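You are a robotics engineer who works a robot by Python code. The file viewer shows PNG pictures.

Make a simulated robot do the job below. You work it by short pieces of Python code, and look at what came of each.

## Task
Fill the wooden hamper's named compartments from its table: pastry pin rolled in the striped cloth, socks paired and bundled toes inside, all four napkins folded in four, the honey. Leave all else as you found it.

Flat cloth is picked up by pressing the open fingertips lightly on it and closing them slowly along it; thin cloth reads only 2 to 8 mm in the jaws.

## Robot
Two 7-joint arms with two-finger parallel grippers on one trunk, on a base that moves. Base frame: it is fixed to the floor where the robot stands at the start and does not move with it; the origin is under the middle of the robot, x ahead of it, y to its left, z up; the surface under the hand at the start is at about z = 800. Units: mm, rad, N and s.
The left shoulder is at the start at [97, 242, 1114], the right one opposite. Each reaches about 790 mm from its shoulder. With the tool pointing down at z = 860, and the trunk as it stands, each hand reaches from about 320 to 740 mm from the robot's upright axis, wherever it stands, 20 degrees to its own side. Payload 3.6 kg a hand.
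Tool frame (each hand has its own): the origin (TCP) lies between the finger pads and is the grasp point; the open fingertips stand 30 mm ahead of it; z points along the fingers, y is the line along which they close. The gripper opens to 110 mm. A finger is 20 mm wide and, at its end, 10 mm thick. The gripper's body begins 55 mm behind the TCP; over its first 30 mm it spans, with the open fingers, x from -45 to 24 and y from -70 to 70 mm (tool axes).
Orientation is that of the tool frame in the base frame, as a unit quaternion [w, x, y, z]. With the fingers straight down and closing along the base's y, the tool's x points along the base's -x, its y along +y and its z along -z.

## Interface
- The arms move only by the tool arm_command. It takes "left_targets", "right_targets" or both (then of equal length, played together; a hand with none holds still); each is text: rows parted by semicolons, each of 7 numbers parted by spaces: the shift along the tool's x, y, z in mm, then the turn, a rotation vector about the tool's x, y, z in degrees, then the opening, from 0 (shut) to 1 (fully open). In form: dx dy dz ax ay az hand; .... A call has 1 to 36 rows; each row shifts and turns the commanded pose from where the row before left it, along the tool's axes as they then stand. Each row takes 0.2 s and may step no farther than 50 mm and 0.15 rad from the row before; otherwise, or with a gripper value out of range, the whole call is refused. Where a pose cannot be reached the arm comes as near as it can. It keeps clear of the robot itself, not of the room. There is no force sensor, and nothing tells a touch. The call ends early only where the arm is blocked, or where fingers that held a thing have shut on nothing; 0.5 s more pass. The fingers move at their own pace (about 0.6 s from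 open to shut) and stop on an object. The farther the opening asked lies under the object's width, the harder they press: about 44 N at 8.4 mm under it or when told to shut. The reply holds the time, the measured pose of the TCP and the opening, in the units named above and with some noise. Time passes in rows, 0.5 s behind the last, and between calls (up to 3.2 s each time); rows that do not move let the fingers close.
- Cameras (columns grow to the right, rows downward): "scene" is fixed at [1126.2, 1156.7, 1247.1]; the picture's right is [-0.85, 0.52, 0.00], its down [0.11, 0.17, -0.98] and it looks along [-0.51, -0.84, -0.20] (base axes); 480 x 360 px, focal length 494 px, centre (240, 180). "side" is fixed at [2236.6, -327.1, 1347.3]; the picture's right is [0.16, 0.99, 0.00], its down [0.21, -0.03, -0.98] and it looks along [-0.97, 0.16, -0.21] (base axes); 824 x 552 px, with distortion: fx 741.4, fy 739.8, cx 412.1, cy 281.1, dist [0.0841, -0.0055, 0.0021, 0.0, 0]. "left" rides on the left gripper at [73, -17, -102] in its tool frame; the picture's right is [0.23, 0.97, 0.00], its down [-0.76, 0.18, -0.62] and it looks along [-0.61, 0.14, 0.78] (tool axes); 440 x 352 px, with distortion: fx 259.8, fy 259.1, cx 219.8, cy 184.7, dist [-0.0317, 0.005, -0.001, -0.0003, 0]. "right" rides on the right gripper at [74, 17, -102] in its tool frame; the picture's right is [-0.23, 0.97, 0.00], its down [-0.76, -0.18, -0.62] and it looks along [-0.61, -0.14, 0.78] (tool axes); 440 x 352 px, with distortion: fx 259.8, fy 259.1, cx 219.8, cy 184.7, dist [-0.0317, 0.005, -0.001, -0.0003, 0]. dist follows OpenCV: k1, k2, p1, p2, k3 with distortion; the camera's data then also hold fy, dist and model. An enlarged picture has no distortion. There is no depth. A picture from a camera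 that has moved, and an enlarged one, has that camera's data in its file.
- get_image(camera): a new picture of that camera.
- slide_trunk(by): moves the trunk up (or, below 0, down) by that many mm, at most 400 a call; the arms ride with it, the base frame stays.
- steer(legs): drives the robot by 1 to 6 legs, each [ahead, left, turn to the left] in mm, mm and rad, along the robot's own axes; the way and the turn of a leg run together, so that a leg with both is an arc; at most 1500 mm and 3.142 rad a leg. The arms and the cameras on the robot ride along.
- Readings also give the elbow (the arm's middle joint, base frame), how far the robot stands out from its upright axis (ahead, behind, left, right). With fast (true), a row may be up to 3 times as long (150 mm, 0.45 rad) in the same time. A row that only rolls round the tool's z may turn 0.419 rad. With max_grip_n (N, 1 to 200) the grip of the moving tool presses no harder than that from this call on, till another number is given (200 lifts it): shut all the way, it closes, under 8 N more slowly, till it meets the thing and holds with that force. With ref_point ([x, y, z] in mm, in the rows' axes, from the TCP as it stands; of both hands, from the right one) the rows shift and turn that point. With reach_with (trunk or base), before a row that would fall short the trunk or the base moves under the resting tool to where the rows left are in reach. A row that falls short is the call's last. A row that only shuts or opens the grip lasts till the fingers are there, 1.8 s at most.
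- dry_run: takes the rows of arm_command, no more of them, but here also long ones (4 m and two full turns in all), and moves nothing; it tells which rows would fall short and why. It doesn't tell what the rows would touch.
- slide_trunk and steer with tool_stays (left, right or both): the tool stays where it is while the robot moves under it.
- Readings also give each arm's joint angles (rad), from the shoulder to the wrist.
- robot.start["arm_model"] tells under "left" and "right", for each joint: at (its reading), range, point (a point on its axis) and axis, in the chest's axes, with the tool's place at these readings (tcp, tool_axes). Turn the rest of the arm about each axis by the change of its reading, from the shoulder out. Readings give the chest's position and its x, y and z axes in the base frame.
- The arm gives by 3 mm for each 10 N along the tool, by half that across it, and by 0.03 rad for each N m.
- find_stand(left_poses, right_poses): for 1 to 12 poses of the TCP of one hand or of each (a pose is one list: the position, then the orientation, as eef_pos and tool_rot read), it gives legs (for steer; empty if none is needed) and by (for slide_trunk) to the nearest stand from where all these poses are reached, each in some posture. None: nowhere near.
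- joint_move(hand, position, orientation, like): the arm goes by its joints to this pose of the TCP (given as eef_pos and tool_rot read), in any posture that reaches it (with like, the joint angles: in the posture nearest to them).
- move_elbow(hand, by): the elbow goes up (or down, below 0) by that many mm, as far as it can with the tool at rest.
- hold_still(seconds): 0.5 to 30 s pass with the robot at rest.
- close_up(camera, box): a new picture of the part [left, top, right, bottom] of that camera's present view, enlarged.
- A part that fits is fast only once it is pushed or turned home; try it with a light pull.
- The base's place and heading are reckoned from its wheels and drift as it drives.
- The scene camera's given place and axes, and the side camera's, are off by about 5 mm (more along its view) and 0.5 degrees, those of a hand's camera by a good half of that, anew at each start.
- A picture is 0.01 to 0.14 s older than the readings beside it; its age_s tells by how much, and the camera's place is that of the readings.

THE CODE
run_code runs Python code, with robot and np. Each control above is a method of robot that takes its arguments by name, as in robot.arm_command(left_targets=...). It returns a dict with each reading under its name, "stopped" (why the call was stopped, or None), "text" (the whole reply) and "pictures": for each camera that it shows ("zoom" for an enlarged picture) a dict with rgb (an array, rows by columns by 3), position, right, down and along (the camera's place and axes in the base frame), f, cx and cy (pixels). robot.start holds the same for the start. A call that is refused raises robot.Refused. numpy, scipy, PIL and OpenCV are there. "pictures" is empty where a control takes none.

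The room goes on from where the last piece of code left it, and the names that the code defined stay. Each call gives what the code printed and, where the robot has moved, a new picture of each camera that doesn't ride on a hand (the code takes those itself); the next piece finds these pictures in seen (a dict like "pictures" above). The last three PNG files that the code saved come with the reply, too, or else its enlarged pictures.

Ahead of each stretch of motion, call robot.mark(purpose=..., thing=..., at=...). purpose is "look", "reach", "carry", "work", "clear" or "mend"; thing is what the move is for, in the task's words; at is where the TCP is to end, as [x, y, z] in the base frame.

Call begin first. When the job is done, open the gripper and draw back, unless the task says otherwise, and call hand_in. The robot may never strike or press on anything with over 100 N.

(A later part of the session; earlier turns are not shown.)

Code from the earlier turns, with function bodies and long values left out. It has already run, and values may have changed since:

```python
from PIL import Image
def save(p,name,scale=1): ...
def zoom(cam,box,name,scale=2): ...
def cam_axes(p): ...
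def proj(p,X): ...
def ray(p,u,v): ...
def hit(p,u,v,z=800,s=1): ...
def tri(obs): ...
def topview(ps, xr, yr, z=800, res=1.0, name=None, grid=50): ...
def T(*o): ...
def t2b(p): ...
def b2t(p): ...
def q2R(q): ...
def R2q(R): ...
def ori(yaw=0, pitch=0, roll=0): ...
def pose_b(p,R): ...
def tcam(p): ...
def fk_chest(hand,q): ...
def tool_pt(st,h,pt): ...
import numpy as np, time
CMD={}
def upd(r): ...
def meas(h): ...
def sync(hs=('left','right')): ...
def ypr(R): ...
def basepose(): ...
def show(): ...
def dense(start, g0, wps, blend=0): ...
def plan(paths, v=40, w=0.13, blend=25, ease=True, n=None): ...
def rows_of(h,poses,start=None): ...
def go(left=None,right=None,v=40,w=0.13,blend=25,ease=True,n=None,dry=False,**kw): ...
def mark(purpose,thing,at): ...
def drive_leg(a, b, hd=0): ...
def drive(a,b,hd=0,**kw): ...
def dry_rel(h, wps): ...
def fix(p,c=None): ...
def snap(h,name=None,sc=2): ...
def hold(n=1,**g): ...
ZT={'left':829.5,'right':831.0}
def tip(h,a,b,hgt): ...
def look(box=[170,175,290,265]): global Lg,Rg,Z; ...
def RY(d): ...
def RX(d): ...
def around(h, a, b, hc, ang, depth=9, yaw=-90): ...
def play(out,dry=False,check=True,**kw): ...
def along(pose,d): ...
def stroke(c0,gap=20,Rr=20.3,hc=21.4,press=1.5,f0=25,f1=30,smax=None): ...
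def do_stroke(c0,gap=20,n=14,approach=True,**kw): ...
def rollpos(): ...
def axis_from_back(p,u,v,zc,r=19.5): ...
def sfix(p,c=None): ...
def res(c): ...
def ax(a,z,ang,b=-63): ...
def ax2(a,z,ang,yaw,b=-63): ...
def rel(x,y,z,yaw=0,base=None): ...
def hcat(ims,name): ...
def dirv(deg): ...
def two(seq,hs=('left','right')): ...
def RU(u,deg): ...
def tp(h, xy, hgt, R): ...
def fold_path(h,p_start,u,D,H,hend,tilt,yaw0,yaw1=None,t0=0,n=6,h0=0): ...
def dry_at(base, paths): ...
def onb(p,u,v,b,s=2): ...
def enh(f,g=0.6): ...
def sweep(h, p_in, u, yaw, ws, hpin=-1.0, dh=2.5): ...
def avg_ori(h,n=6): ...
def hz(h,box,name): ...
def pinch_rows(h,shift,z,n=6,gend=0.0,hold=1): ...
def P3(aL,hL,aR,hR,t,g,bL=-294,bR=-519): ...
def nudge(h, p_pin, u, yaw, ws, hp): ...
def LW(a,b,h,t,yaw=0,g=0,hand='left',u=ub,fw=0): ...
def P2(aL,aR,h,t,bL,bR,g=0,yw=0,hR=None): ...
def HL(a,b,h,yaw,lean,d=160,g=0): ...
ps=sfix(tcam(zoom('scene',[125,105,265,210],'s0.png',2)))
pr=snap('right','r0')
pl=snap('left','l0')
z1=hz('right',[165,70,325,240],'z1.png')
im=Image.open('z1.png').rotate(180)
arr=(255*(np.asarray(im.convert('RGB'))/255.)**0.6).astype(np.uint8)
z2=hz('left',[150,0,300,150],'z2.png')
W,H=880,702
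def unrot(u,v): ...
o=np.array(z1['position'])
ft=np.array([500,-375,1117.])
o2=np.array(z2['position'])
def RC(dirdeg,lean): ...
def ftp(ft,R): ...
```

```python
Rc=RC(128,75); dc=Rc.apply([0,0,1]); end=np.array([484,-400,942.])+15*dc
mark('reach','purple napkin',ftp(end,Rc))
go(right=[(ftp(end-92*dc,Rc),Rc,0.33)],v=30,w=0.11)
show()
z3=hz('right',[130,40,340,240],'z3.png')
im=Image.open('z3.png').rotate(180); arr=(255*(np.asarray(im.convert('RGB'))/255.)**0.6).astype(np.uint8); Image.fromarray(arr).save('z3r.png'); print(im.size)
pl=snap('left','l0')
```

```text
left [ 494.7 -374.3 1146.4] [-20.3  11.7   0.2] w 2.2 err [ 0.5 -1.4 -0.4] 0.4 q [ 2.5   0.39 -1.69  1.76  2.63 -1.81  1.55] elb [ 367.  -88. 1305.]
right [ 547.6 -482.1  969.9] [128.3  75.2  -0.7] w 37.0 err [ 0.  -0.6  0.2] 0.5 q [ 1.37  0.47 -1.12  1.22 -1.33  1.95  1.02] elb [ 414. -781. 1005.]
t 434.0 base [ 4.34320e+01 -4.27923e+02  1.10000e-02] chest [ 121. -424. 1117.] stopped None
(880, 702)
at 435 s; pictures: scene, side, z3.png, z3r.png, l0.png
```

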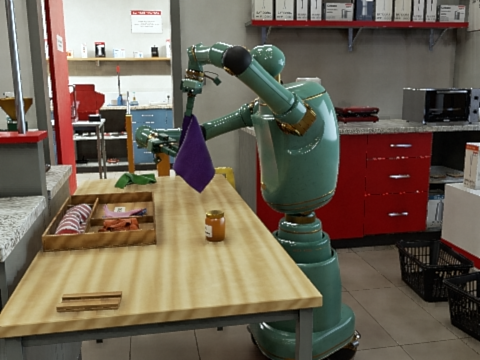

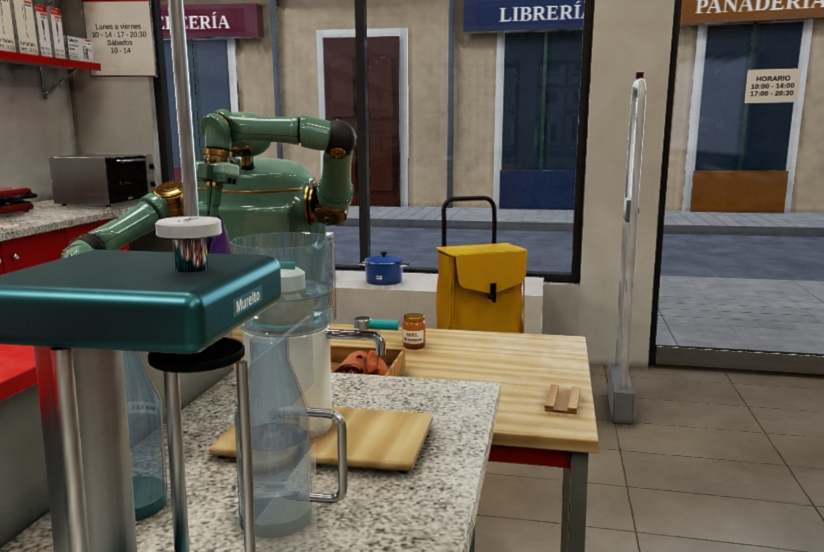

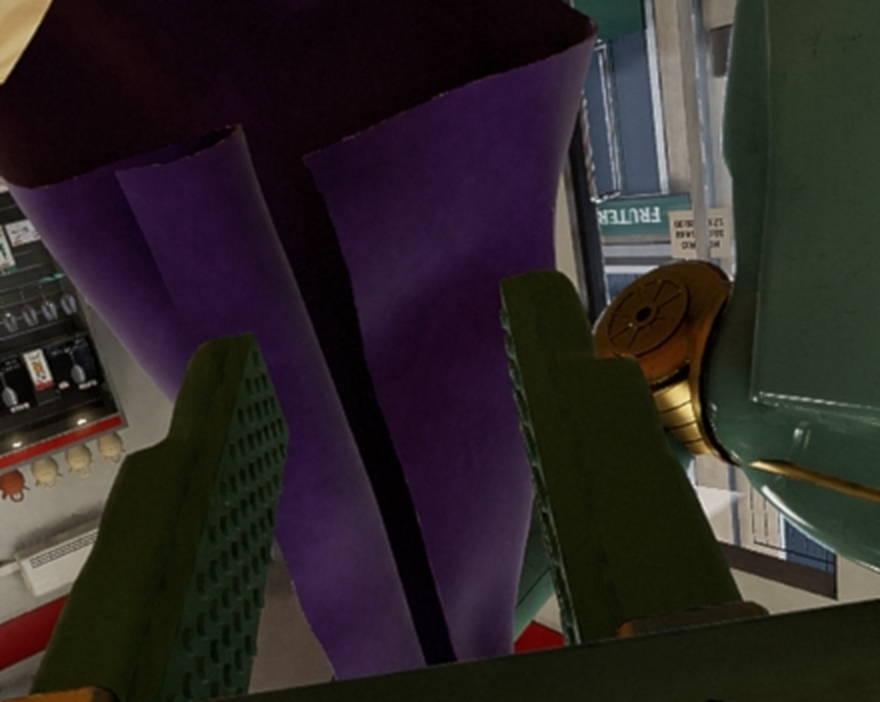

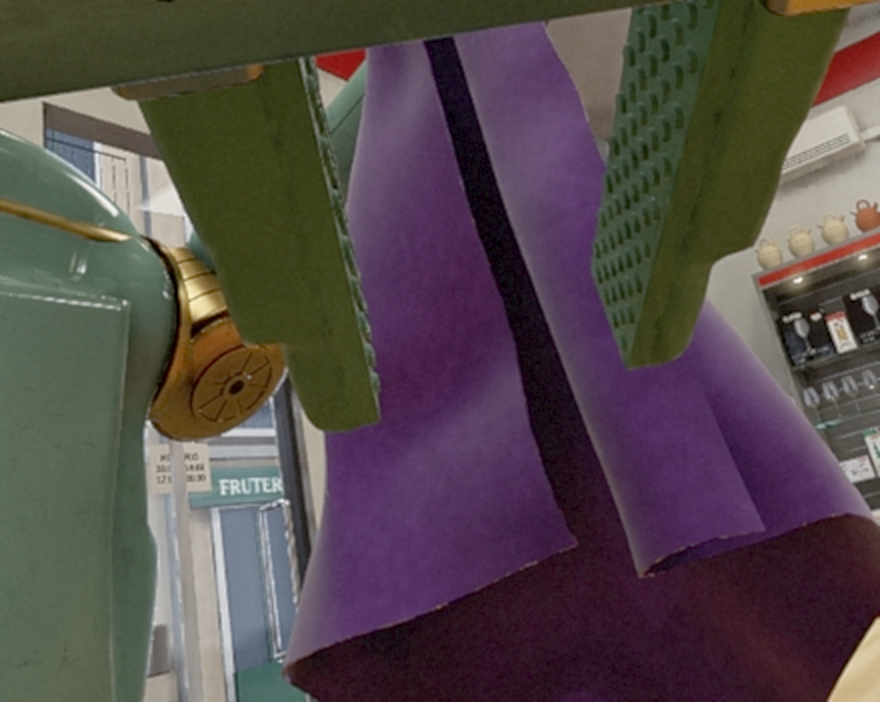

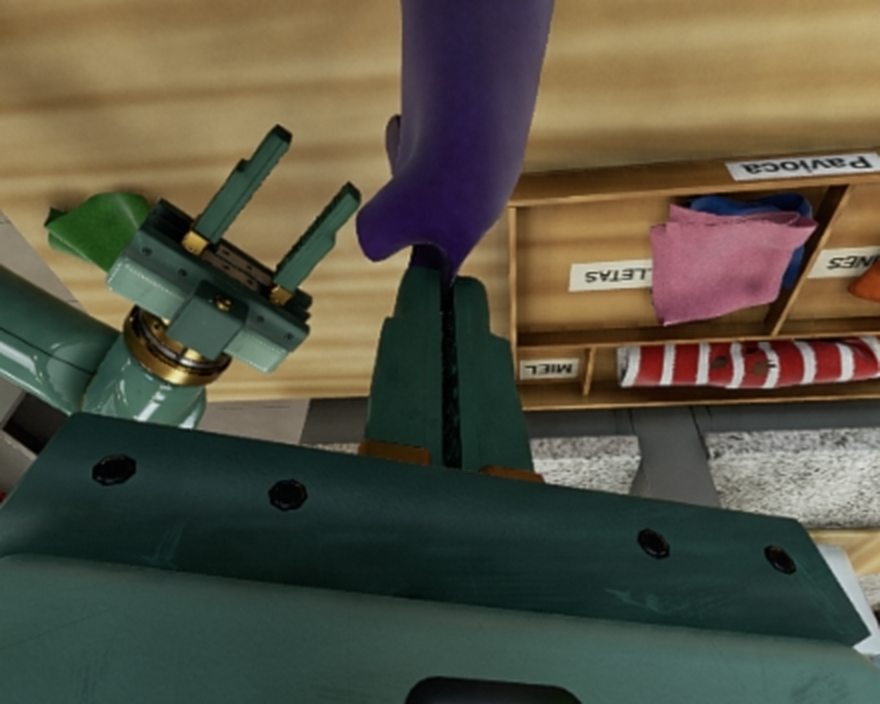

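```python
P4=T((z1,*unrot(536,365)),(z3,*unrot(578,544))); print('P4',P4)
print('P2 tube',T((z1,*unrot(635,372)),(z3,*unrot(642,576))))
# lower edge of the flap: match by epipolar search
e1=np.array([(536,365),(480,383),(420,402)]); e3=np.array([(578,544),(510,575),(440,605),(370,632),(310,655),(286,674)],float)
def match(pa,uv,pb,poly):
    best=None
    for i in range(len(poly)-1):
        for f in np.linspace(0,1,21):
            q=poly[i]*(1-f)+poly[i+1]*f
            X,e=T((pa,*unrot(*uv)),(pb,*unrot(*q))); s=np.abs(np.array(e)).sum()
            if best is None or s<best[0]: best=(s,X,q)
    return best
for uv in [(480,383),(420,402),(300,440)]: print(uv,match(z1,uv,z3,e3))
ef=np.array([(578,544),(550,490),(528,420),(515,340),(490,265),(462,180),(445,110),(425,40)],float)
for uv in [(505,290),(480,215),(460,130)]: print(uv,match(z1,uv,z3,ef))
o=np.array(z3['position']); w=ray(z3,*unrot(766,531)); print('P2',[(o+w*(z-o[2])/w[2]).round() for z in (920,924,928)])
```

```text
P4 (array([ 499.2, -393.7,  930.6]), [array([0.3, 5.3]), array([-0.8, -7.8])])
P2 tube (array([ 523.2, -416.1,  923.6]), [array([0.3, 3.2]), array([-0.8, -5.4])])
(480, 383) (np.float64(0.2), array([ 479.7, -425.2,  927.9]), array([422.5 , 611.75]))
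(420, 402) (np.float64(0.0), array([ 463.4, -426.5,  926.2]), array([358. , 636.6]))
(300, 440) (np.float64(0.0), array([ 430.6, -415.7,  921.8]), array([286., 674.]))
(505, 290) (np.float64(0.2), array([ 494.1, -391.3,  951.1]), array([543.4, 469. ]))
(480, 215) (np.float64(0.7), array([ 491.2, -386.7,  975. ]), array([520.2, 372. ]))
(460, 130) (np.float64(0.8), array([ 490. , -386.9, 1001.7]), array([492.5, 272.5]))
P2 [array([255., 476., 920.]), array([403.,  27., 924.]), array([ 551., -423.,  928.])]
at 435 s; pictures: none, as the robot has not moved
```

```python
def FI(fi,z,dirdeg,lean,w):
    R=RC(dirdeg,lean); n=dirv(dirdeg-90)[:2]; c=np.array(fi)-n*w/2
    return (ftp([c[0],c[1],z],R),R,w/110)
wps=[FI((503,-432),950,130,75,42),FI((505,-392),944,133,76,44),FI((488,-375),941,136,77,44)]
mark('reach','purple napkin',wps[-1][0])
go(right=wps,v=14,w=0.08,blend=8)
show()
z4=hz('right',[130,40,340,240],'z4.png')
im=Image.open('z4.png').rotate(180); arr=(255*(np.asarray(im.convert('RGB'))/255.)**0.6).astype(np.uint8); Image.fromarray(arr).save('z4.png')
pl=snap('left','l0')
```

```text
left [ 494.5 -374.3 1146.4] [-20.3  11.7   0.2] w 2.2 err [ 0.4 -1.4 -0.4] 0.4 q [ 2.5   0.39 -1.69  1.76  2.63 -1.81  1.55] elb [ 367.  -88. 1304.]
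right [ 493.6 -412.1  948.7] [136.5  77.1  -0.9] w 42.9 err [-0.2 -1.   1. ] 0.4 q [ 1.3   0.34 -1.16  1.3  -1.33  1.86  1.07] elb [ 417. -742.  981.]
t 437.0 base [ 4.34320e+01 -4.27923e+02  1.10000e-02] chest [ 121. -424. 1117.] stopped None
at 438 s; pictures: scene, side, z4.png, l0.png
```

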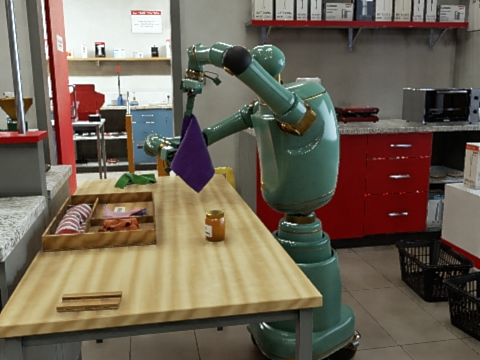

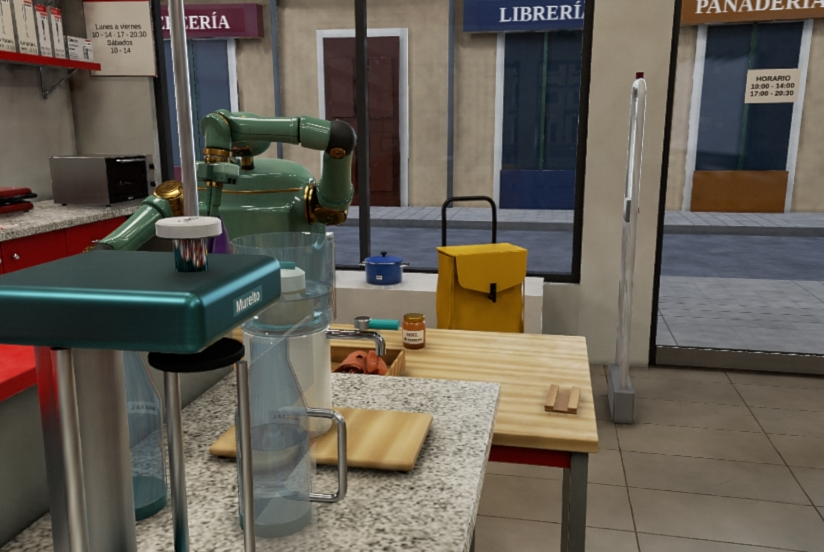

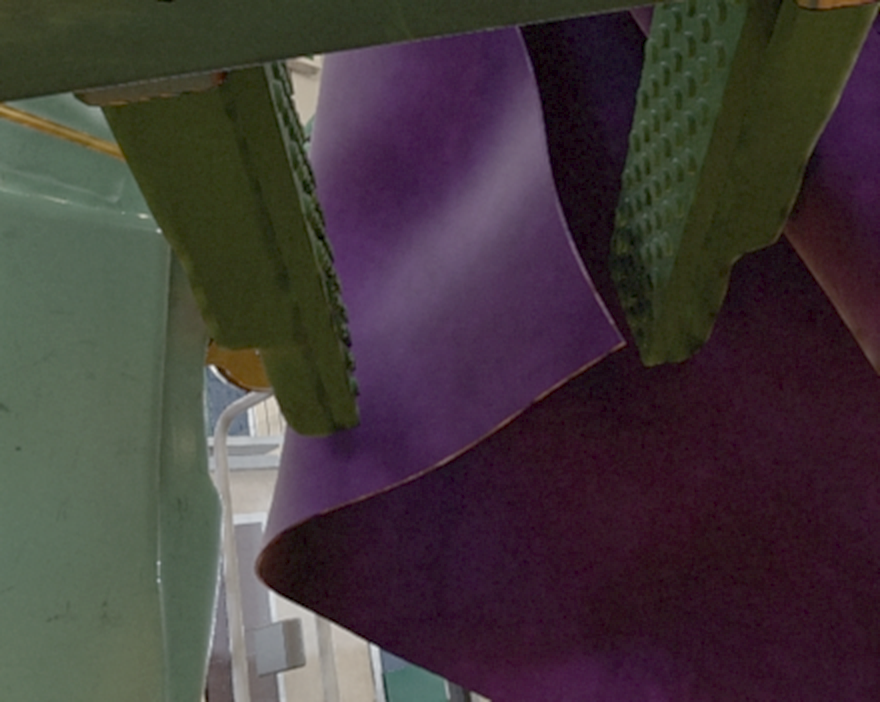

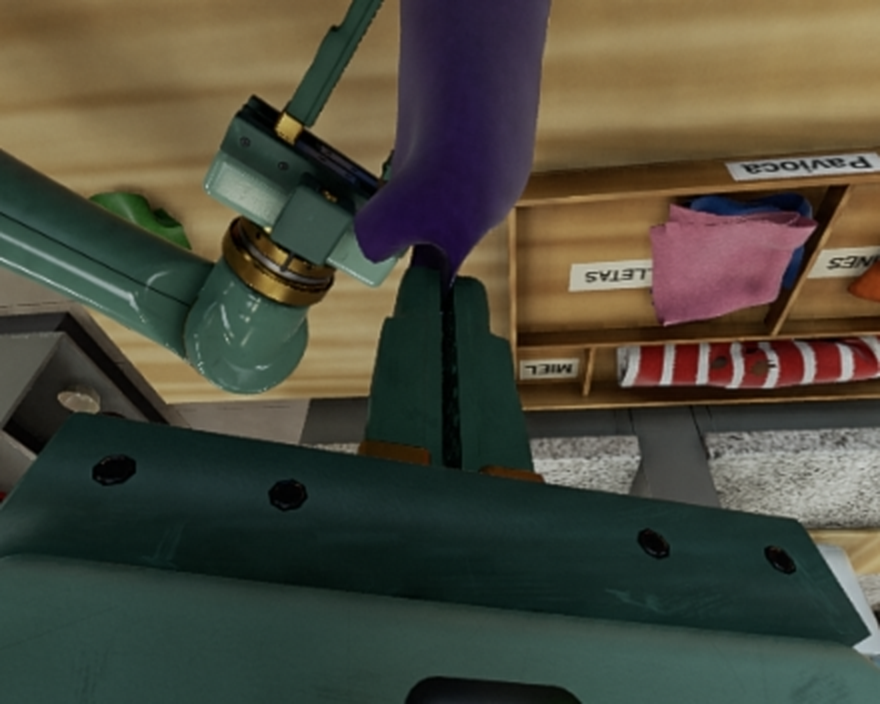

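```python
X,e=T((z4,*unrot(625,343)),(z3,*unrot(578,544))); print(X,e)
X2,e=T((z4,*unrot(625,343)),(z1,*unrot(536,365))); print(X2,e)
p,R=meas('right')[:2]
for Y in (X,X2): print(R.inv().apply(Y-p).round(1))
o=np.array(z4['position']); 
for uv in [(625,343),(590,285),(560,205),(440,462)]:
    w=ray(z4,*unrot(*uv)); print(uv,[ (tuple(R.inv().apply(o+w*(b-o[1])/w[1]-p).round()),round(float((o+w*(b-o[1])/w[1])[2]))) for b in (-400,-392,-384,-376)])
```

```text
[ 499.3 -395.4  933.6] [array([-4. ,  1.9]), array([ 2.5, -1.1])]
[ 499.2 -399.4  930.1] [array([ 1. , -9.8]), array([-1.2,  4.2])]
[ 13.1 -15.9  10.8]
[ 17.1 -13.    8.9]
(625, 343) [((np.float64(15.0), np.float64(-14.0), np.float64(7.0)), 932), ((np.float64(11.0), np.float64(-16.0), np.float64(15.0)), 934), ((np.float64(7.0), np.float64(-18.0), np.float64(24.0)), 937), ((np.float64(3.0), np.float64(-21.0), np.float64(32.0)), 939)]
(590, 285) [((np.float64(6.0), np.float64(-12.0), np.float64(7.0)), 941), ((np.float64(1.0), np.float64(-14.0), np.float64(15.0)), 944), ((np.float64(-4.0), np.float64(-16.0), np.float64(23.0)), 947), ((np.float64(-9.0), np.float64(-18.0), np.float64(32.0)), 950)]
(560, 205) [((np.float64(-6.0), np.float64(-11.0), np.float64(5.0)), 954), ((np.float64(-12.0), np.float64(-13.0), np.float64(13.0)), 958), ((np.float64(-19.0), np.float64(-15.0), np.float64(21.0)), 962), ((np.float64(-25.0), np.float64(-17.0), np.float64(29.0)), 966)]
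(440, 462) [((np.float64(15.0), np.float64(12.0), np.float64(33.0)), 927), ((np.float64(10.0), np.float64(11.0), np.float64(44.0)), 929), ((np.float64(6.0), np.float64(11.0), np.float64(54.0)), 931), ((np.float64(2.0), np.float64(11.0), np.float64(65.0)), 932)]
at 438 s; pictures: none, as the robot has not moved
```

```python
p,R=CMD['right']; rows=[]
for i in range(1,6):
    f=i/5; rows.append((p+R.apply([1*f,2*f,5*f]),R,0.4*(1-f)))
rows.append((rows[-1][0]+[0,0,0.15],R,0))
mark('reach','purple napkin',rows[-1][0])
play({'right':rows}); show()
z4=hz('right',[130,40,340,240],'z4.png')
im=Image.open('z4.png').rotate(180); arr=(255*(np.asarray(im.convert('RGB'))/255.)**0.6).astype(np.uint8); Image.fromarray(arr).save('z4.png')
```

```text
left [ 494.6 -374.2 1146.4] [-20.1  11.7   0.1] w 2.2 err [ 0.5 -1.4 -0.4] 0.4 q [ 2.5   0.39 -1.69  1.76  2.63 -1.81  1.55] elb [ 367.  -88. 1304.]
right [ 488.7 -409.7  946.1] [135.9  77.2  -0.2] w 1.9 err [-0.3 -0.4  0.3] 0.4 q [ 1.29  0.35 -1.15  1.32 -1.32  1.84  1.09] elb [ 415. -742.  977.]
t 438.8 base [ 4.34320e+01 -4.27923e+02  1.10000e-02] chest [ 121. -424. 1117.] stopped None
at 439 s; pictures: scene, side, z4.png
```

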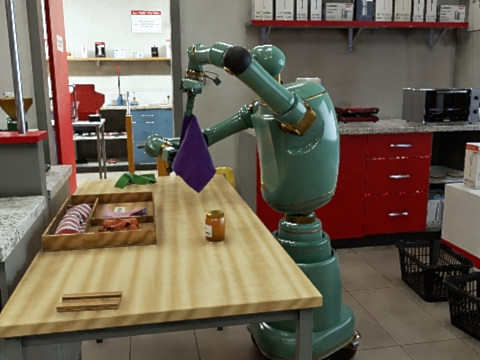

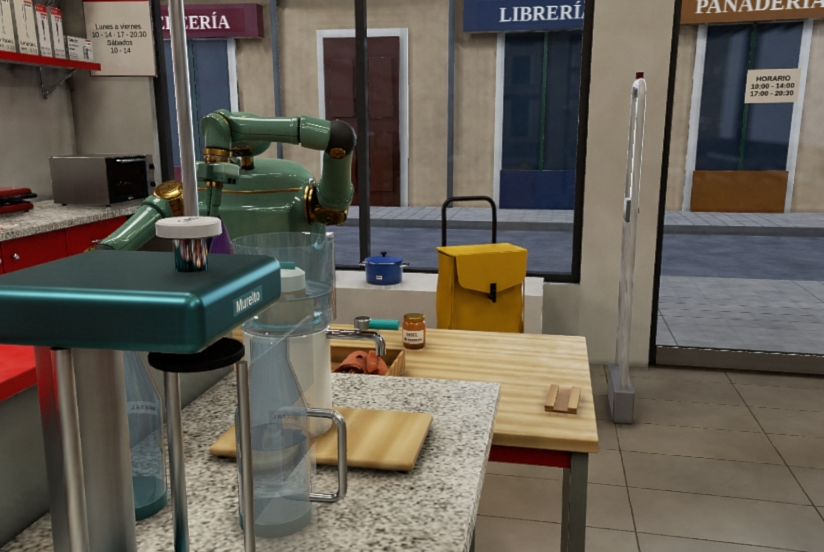

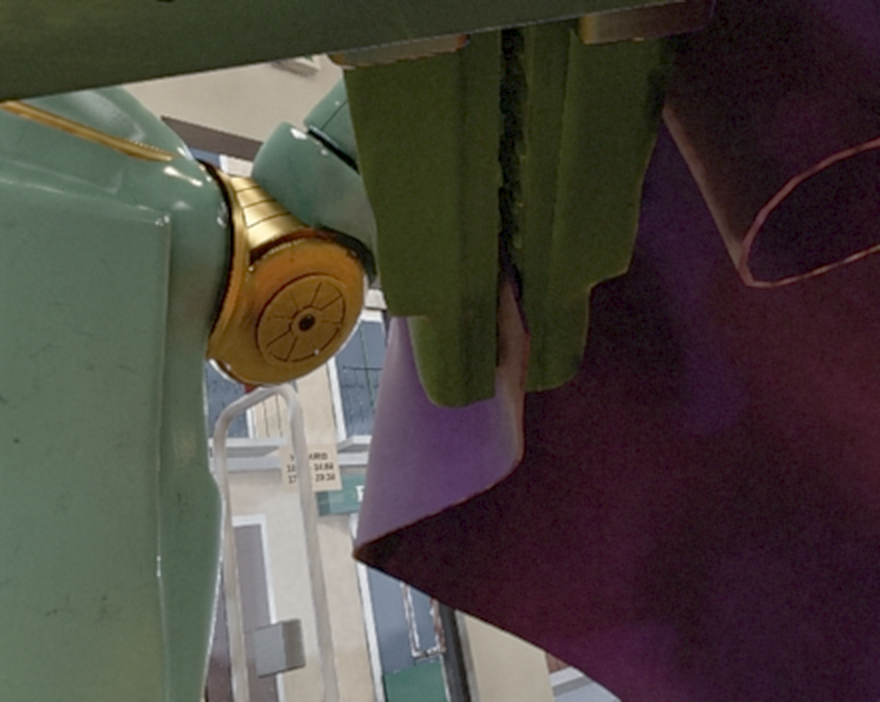

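```python
def arc(Lft,Lyaw,Llean,th,L,az,dirdeg,lean):
    l=HL(Lft[0],Lft[1],Lft[2],Lyaw,Llean)
    u=dirv(az); r=np.array([Lft[0],Lft[1]])+u[:2]*L*np.sin(np.radians(th)); hh=Lft[2]-L*np.cos(np.radians(th))
    return l,tp('right',r,hh,RC(dirdeg,lean))+(0,)
seq=[arc((485,-362,312),-8,11,25,180,-115,122,64),arc((455,-350,298),8,9,48,186,-100,108,42),arc((425,-345,280),22,6,70,194,-94,98,20),arc((405,-343,262),35,3,92,200,-90,90,0)]
w=two(seq)
print(go(left=w['left'],right=w['right'],v=30,w=0.11,dry=True))
```

```text
16 rows: every row is in reach
True
at 440 s; pictures: scene, side
```

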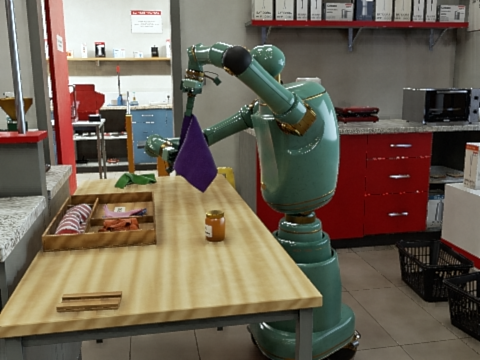

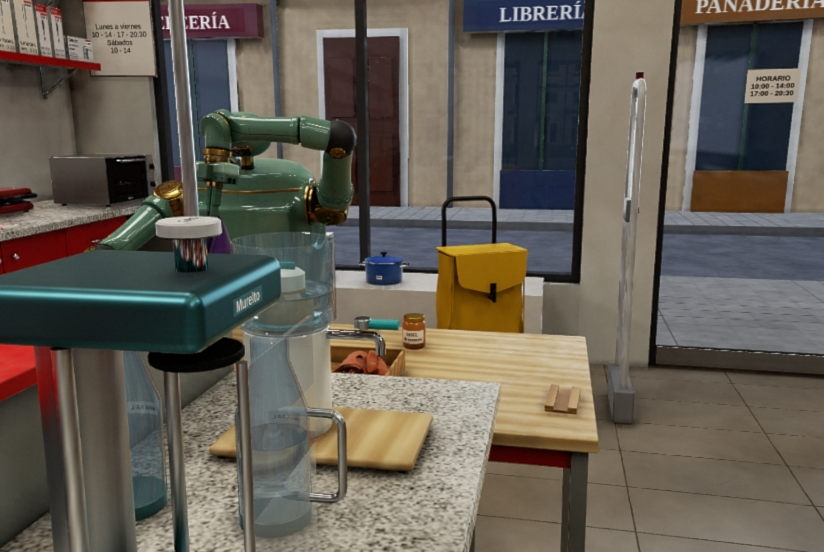

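```python
mark('work','purple napkin',w['right'][-1][0])
go(left=w['left'],right=w['right'],v=30,w=0.11); show()
```

```text
left [ 403.8 -343.4 1090.7] [34.8  1.7 -2.2] w 2.2 err [ 0.3 -0.9 -0.8] 0.3 q [ 2.69  0.46 -1.91  2.12  2.73 -1.54  2.47] elb [ 325.  -65. 1335.]
right [ 404.3 -544.8 1100.4] [90.   0.4 -0. ] w 1.9 err [-0.7 -1.9  0.4] 0.4 q [ 2.14  0.63 -1.3   2.15 -1.87  2.24  2.39] elb [ 394. -825. 1212.]
t 443.7 base [ 4.34320e+01 -4.27923e+02  1.10000e-02] chest [ 121. -424. 1117.] stopped None
at 444 s; pictures: scene, side
```

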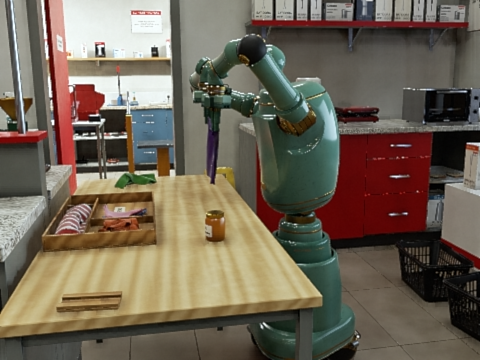

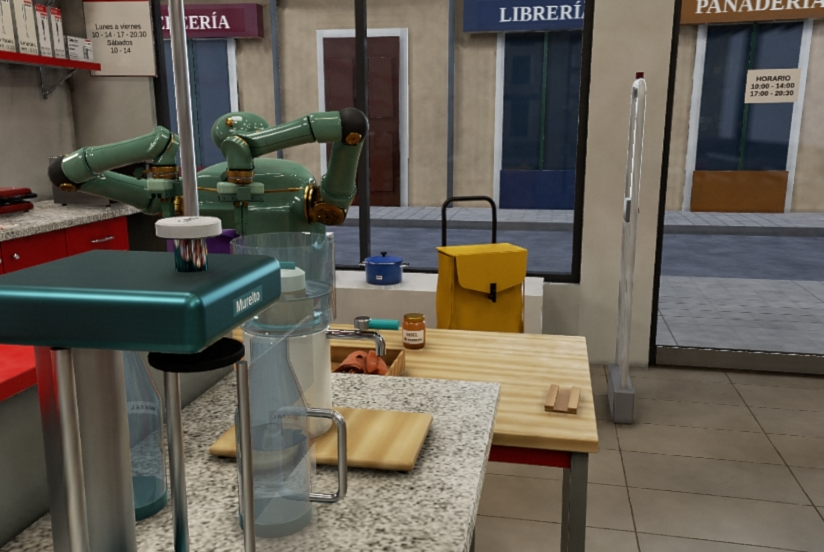

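```python
ps=sfix(tcam(zoom('scene',[140,110,280,215],'s0.png',2)))
pr=snap('right','r0'); pl=snap('left','l0')
```

```text
at 445 s; pictures: s0.png, r0.png, l0.png
```

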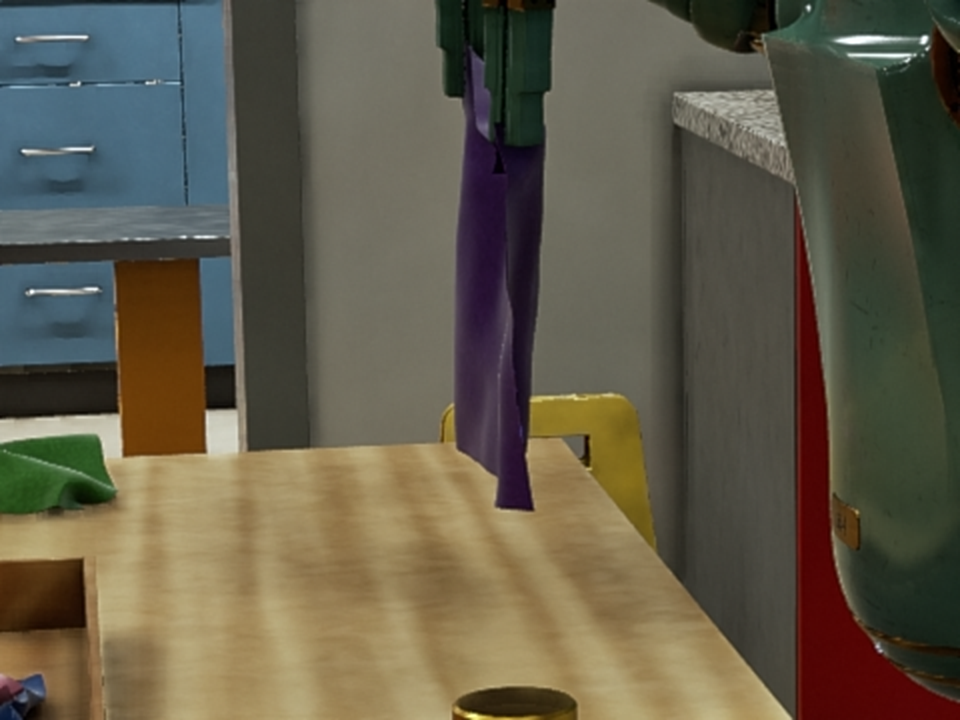

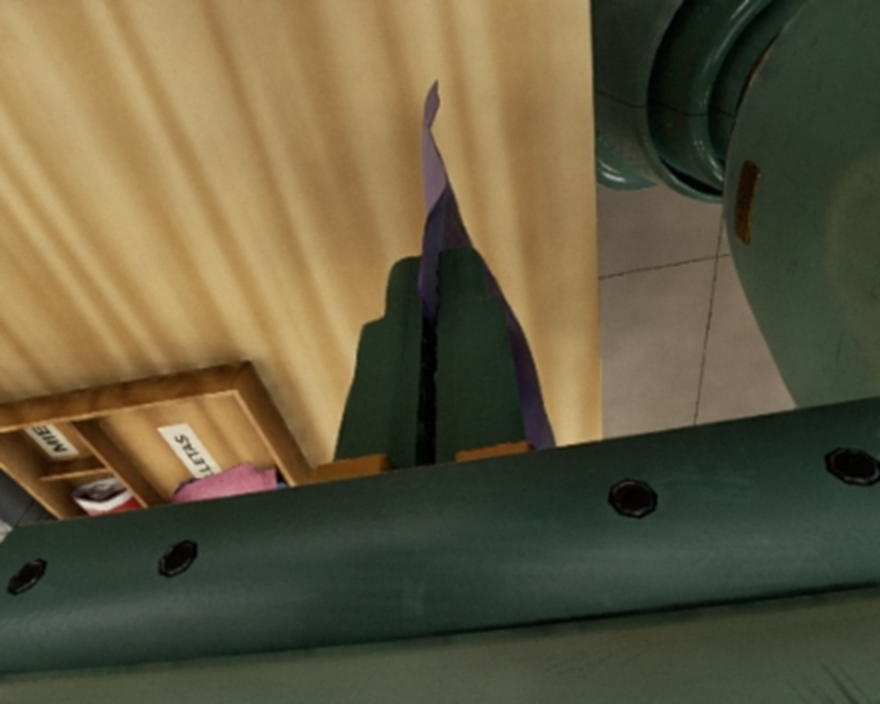

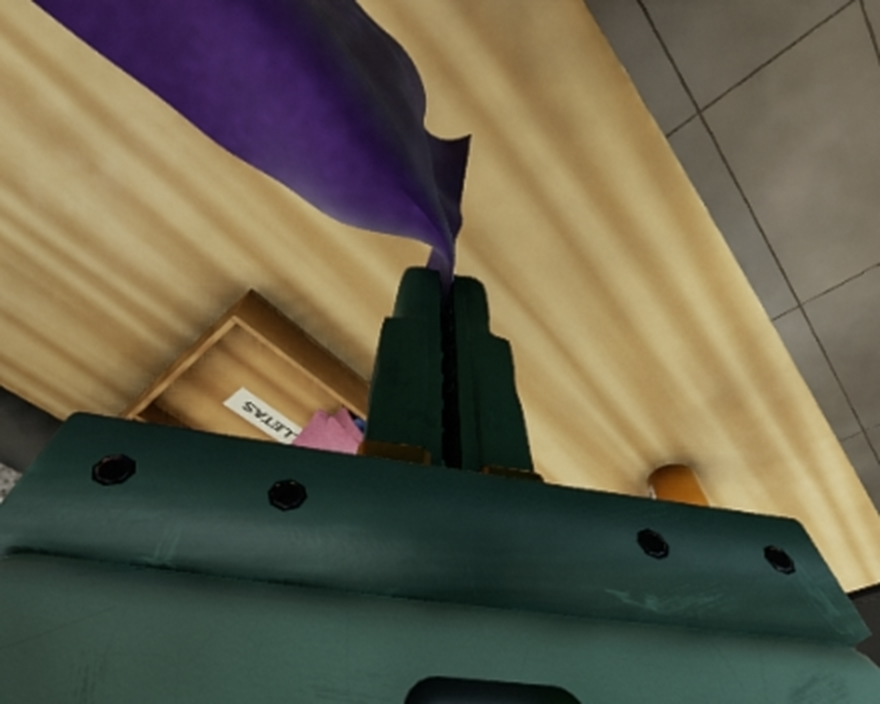

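```python
print(onb(ps,533/2,510/2,-335,1) if False else '')
o=np.array(ps['position'])
for uv,b in [((533,510),-335),((497,507),-350),((458,450),-565)]:
    w_=ray(ps,uv[0]/2,uv[1]/2); print((o+w_*(b-o[1])/w_[1]).round())
def PF(aL,hL,tL,aR,hR,tR,gL=0,gR=0,bL=-343,bR=-548,yL=40):
    return tp('left',(aL,bL),hL,RY(tL)*ori(yL))+(gL,),tp('right',(aR,bR),hR,RY(tR)*ori(90))+(gR,)
seq=[PF(385,215,0,385,240,0),PF(392,180,0,395,212,0),PF(450,118,0,465,140,10),PF(520,55,-8,545,66,20),PF(560,32,-15,588,28,26,yL=44),PF(553,7,-18,592,9,28,yL=44)]
w=two(seq)
print(go(left=w['left'],right=w['right'],v=26,w=0.11,blend=15,dry=True))
```

```text
[ 401. -335.  862.]
[ 419. -350.  861.]
[ 413. -565.  854.]
17 rows: every row is in reach
True
at 445 s; pictures: scene, side
```

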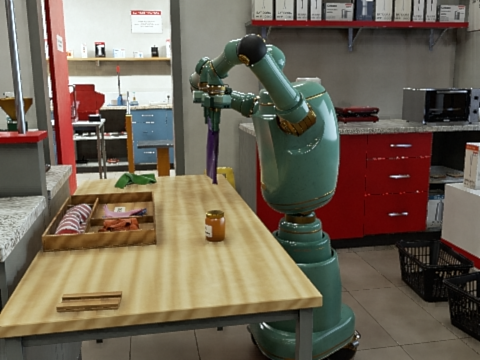

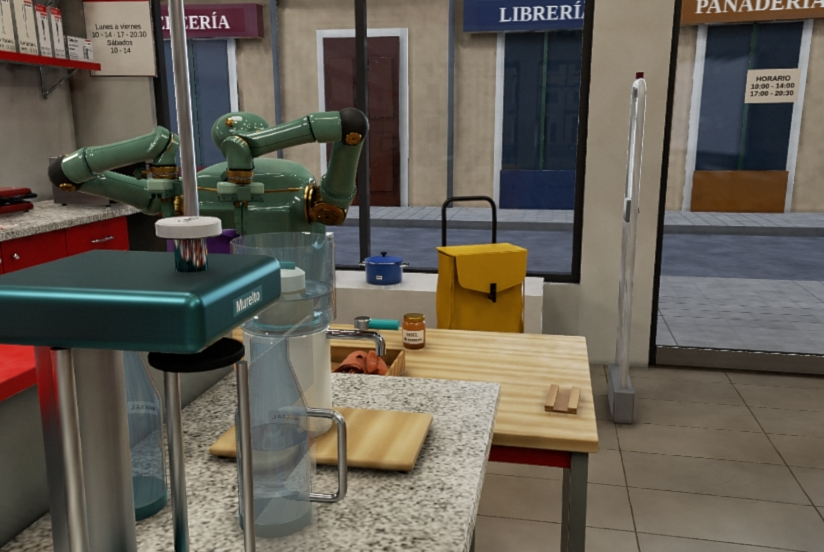

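```python
seq=[PF(378,228,0,378,243,0),PF(385,198,0,386,213,0),PF(455,122,0,462,132,10),PF(530,56,-8,545,60,20),PF(572,30,-15,586,26,26,yL=44),PF(568,7,-18,590,9,28,yL=44)]
w=two(seq)
if go(left=w['left'],right=w['right'],v=26,w=0.11,blend=15,dry=True):
    mark('work','purple napkin',w['right'][-1][0])
    go(left=w['left'],right=w['right'],v=26,w=0.11,blend=15); show()
ps=sfix(tcam(zoom('scene',[150,160,225,216],'s0.png',2)))
pr=snap('right','r0'); pl=snap('left','l0')
```

```text
17 rows: every row is in reach
left [ 557.6 -343.6  834.3] [ 45.   13.  -12.4] w 2.2 err [-1.1 -0.6 -0.7] 0.5 q [ 2.08  0.27 -2.25  1.85  1.62 -1.08  2.71] elb [ 435. -118. 1185.]
right [ 603.3 -548.4  837.4] [89.9  0.3 27.8] w 1.9 err [-0.8 -0.4  0.9] 0.4 q [ 1.68  0.2  -1.79  0.85 -1.92  2.11  1.48] elb [ 451. -697. 1075.]
t 448.7 base [ 4.34320e+01 -4.27923e+02  1.10000e-02] chest [ 121. -424. 1117.] stopped None
at 449 s; pictures: scene, side, s0.png, r0.png, l0.png
```

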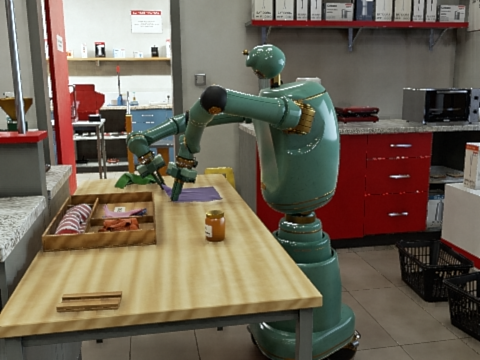

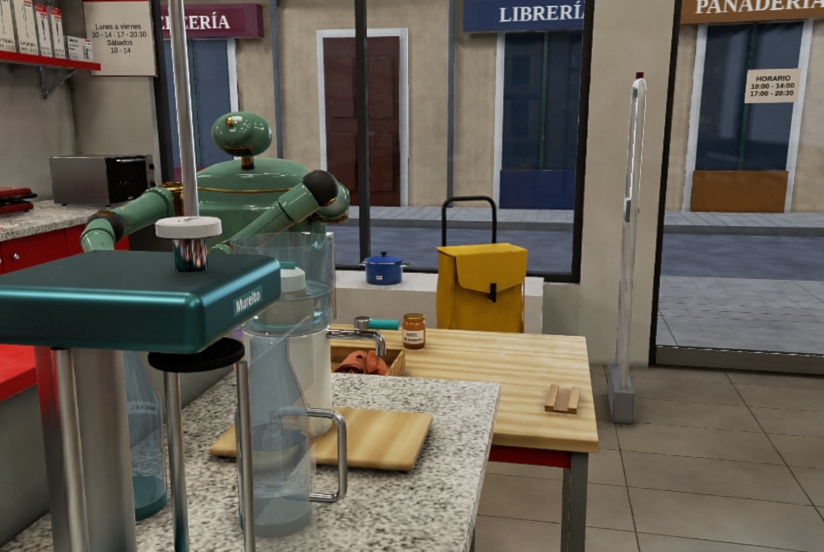

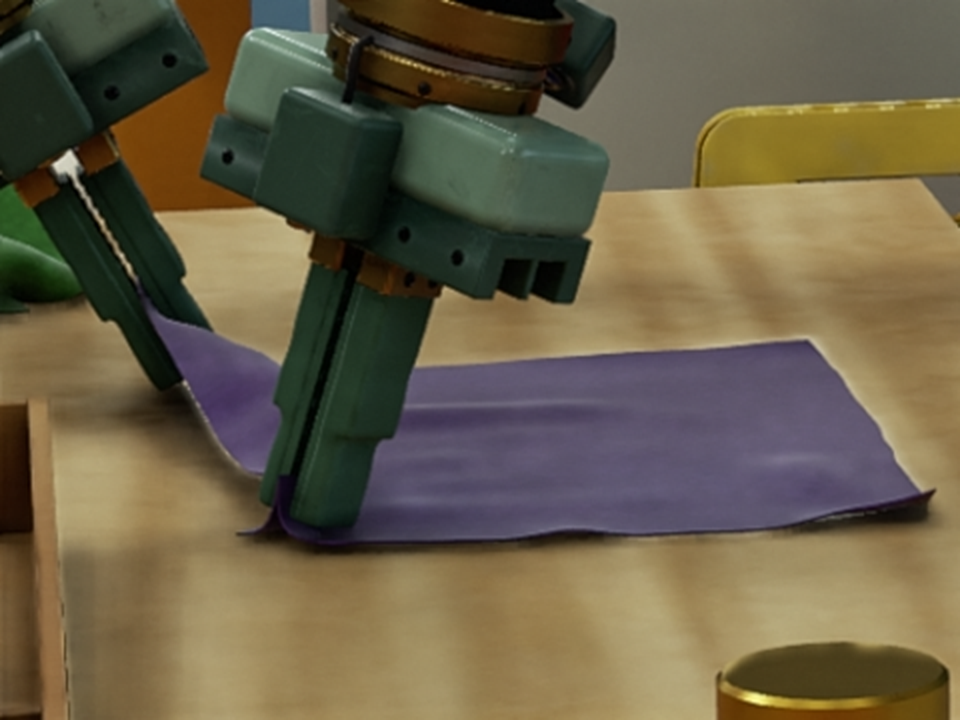

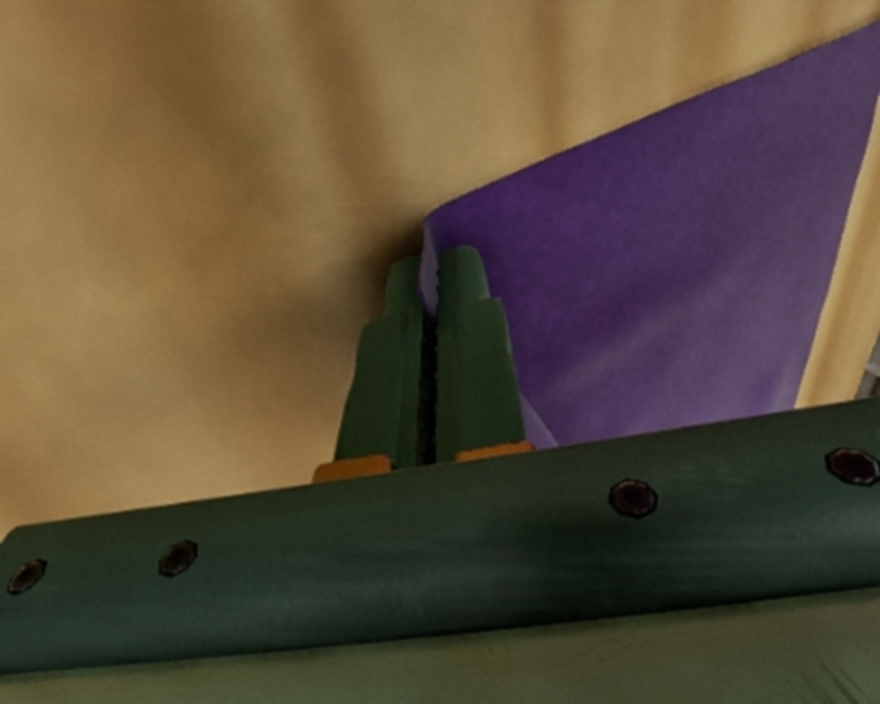

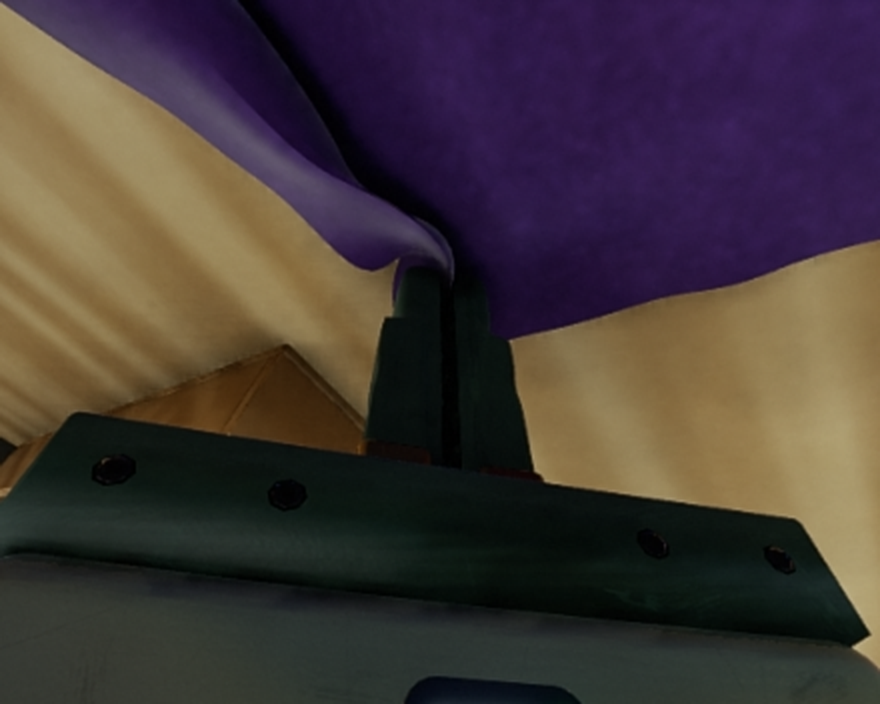

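```python
seq=[PF(569,8,-18,593,12,28,0.14,0.12,yL=44),PF(570,13,-16,601,24,28,0.3,0.25,yL=44),PF(566,45,-10,598,55,24,0.36,0.32,yL=40)]
w=two(seq)
mark('clear','purple napkin',w['right'][-1][0])
go(left=w['left'],right=w['right'],v=12,w=0.11,blend=6)
seq=[P2(530,545,80,0,-348,-545,0.44),P2(488,488,70,0,-352,-540,0.44)]
seq[0]=(tp('left',(530,-345),80,ori(-20))+(0.42,),tp('right',(545,-545),80,RY(10)*ori(90))+(0.42,))
w=two(seq)
mark('reach','purple napkin',tip('left',488,-352,-3))
go(left=w['left'],right=w['right'],v=35,w=0.14); show()
ps=sfix(tcam(zoom('scene',[150,160,225,216],'s0.png',2)))
pr=snap('right'); pl=snap('left')
hcat([topview([pl],(320,660),(-620,-280),802,0.5),topview([pr],(320,660),(-620,-280),802,0.5)],'t0.png')
topview([ps],(320,660),(-620,-280),802,0.5,'t1.png')
```

```text
left [ 486.9 -352.7  899.3] [-90.2  -0.4  -0.3] w 48.1 err [-1.1 -0.7 -0.2] 0.5 q [ 1.91  0.43 -1.78  1.92  2.12 -1.66  0.4 ] elb [ 430.  -75. 1142.]
right [ 487.3 -540.3  901.3] [89.8  0.4  0.2] w 47.8 err [-0.7 -0.3  0.3] 0.4 q [ 1.74  0.63 -1.59  2.03 -2.21  1.86  2.4 ] elb [ 414. -822. 1101.]
t 454.5 base [ 4.34320e+01 -4.27923e+02  1.10000e-02] chest [ 121. -424. 1117.] stopped None
at 454 s; pictures: scene, side, s0.png, t0.png, t1.png
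```

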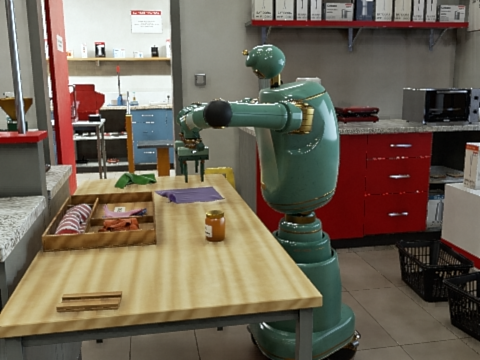

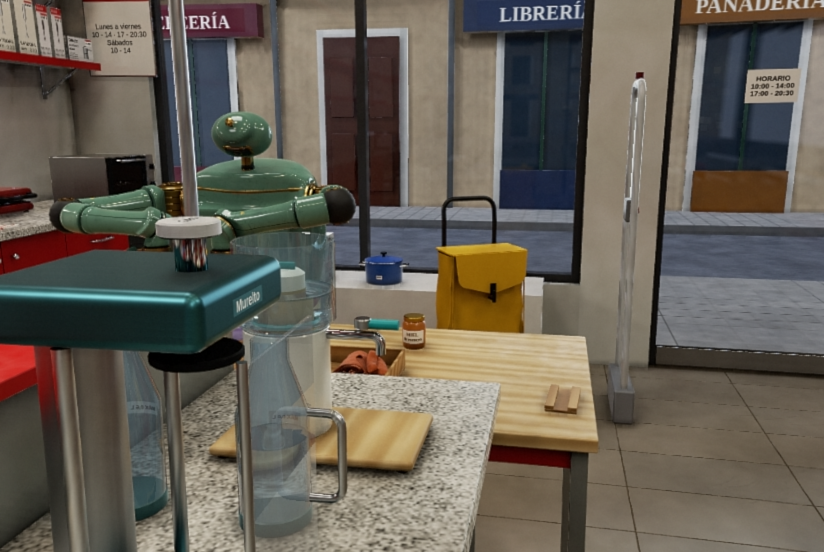

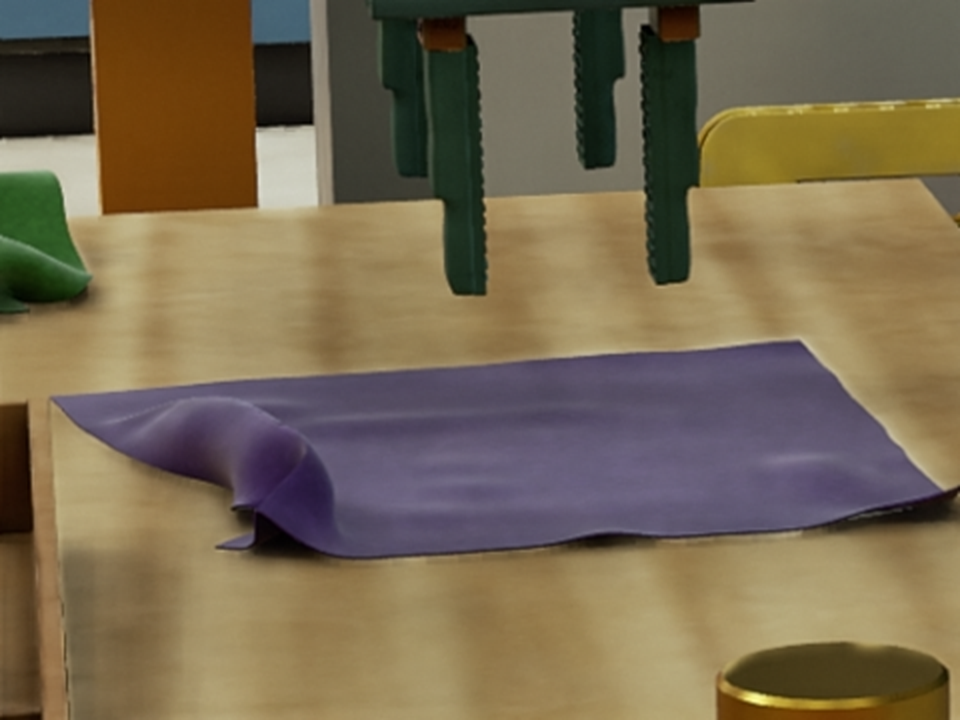

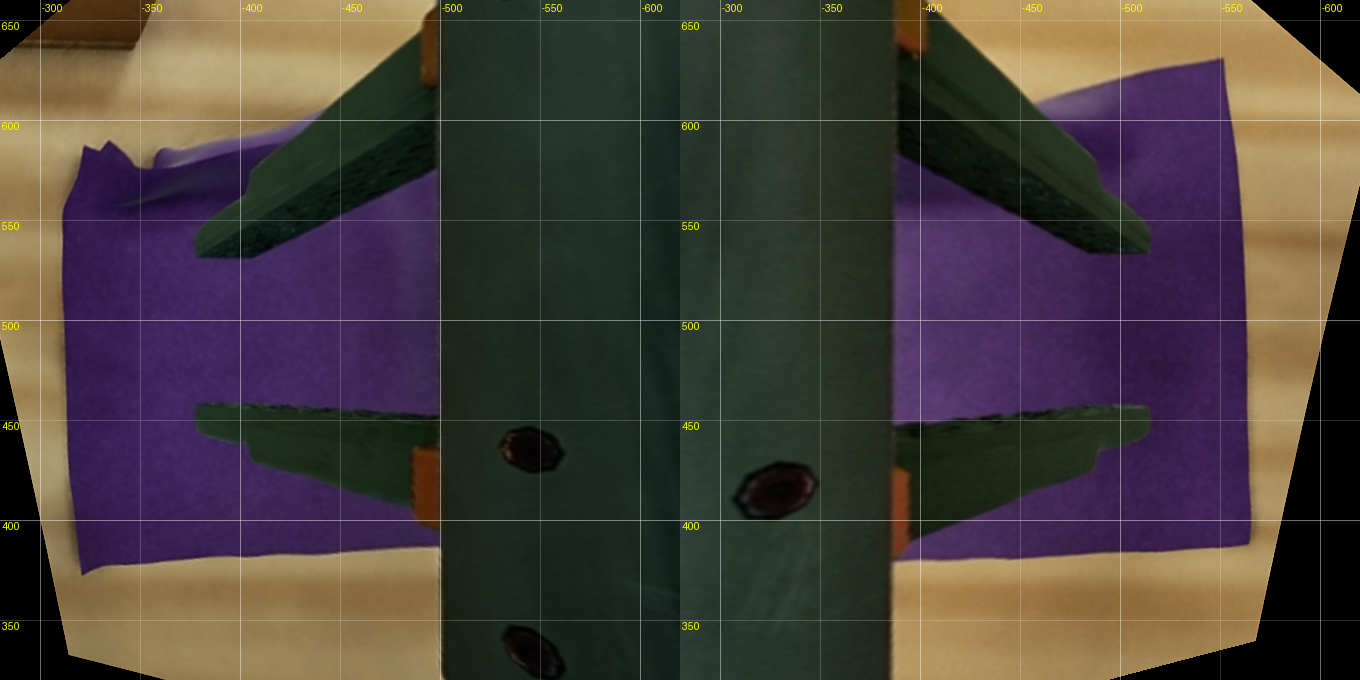

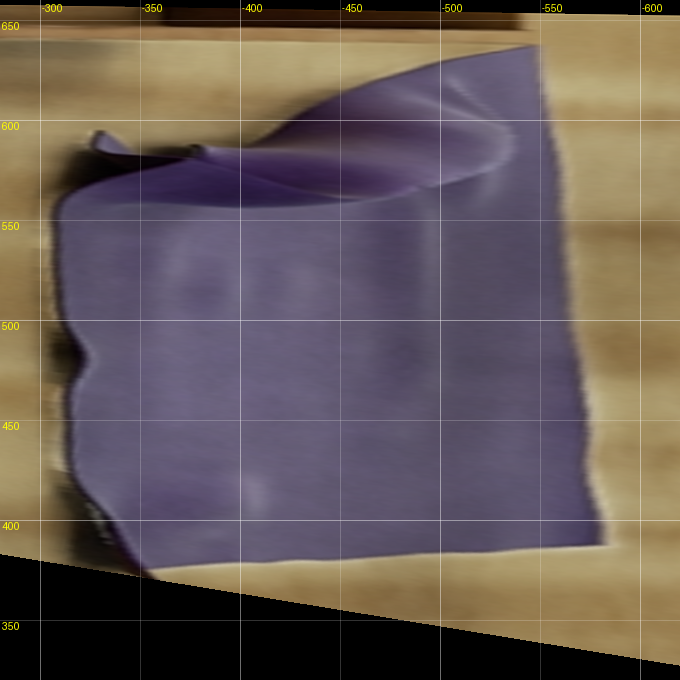

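```python
RL=ori(-87.5,0,0.35); RR=ori(92.5)
L=[(tip('left',503,-344,18),RL,0.44),(tip('left',503,-344,-3.2),RL,0.44)]
Rr=[(tip('right',508.5,-532,18),RR,0.44),(tip('right',508.5,-532,-3.0),RR,0.44)]
mark('reach','purple napkin',L[-1][0])
go(left=L,right=Rr,v=22,blend=8)
play({'left':pinch_rows('left',(0,0),ZT['left']-3.2,n=9),'right':pinch_rows('right',(0,0),ZT['right']-3.0,n=9)}); show()
ps=sfix(tcam(zoom('scene',[150,160,225,216],'s0.png',2)))
pr=snap('right','r0'); pl=snap('left','l0')
```

```text
left [ 501.2 -344.9  830.4] [-87.8  -0.4   0.4] w 1.9 err [-1.8 -0.9  4.2] 0.5 q [ 1.75  0.42 -1.83  1.84  1.92 -1.58  0.36] elb [ 432.  -75. 1095.]
right [ 507.5 -531.4  832.2] [92.4  0.4 -0.3] w 1.9 err [-1.   0.6  4.3] 0.5 q [ 1.61  0.57 -1.66  1.89 -2.3   1.73  2.35] elb [ 419. -805. 1062.]
t 460.1 base [ 4.34320e+01 -4.27923e+02  1.10000e-02] chest [ 120. -424. 1117.] stopped None
at 460 s; pictures: scene, side, s0.png, r0.png, l0.png
```

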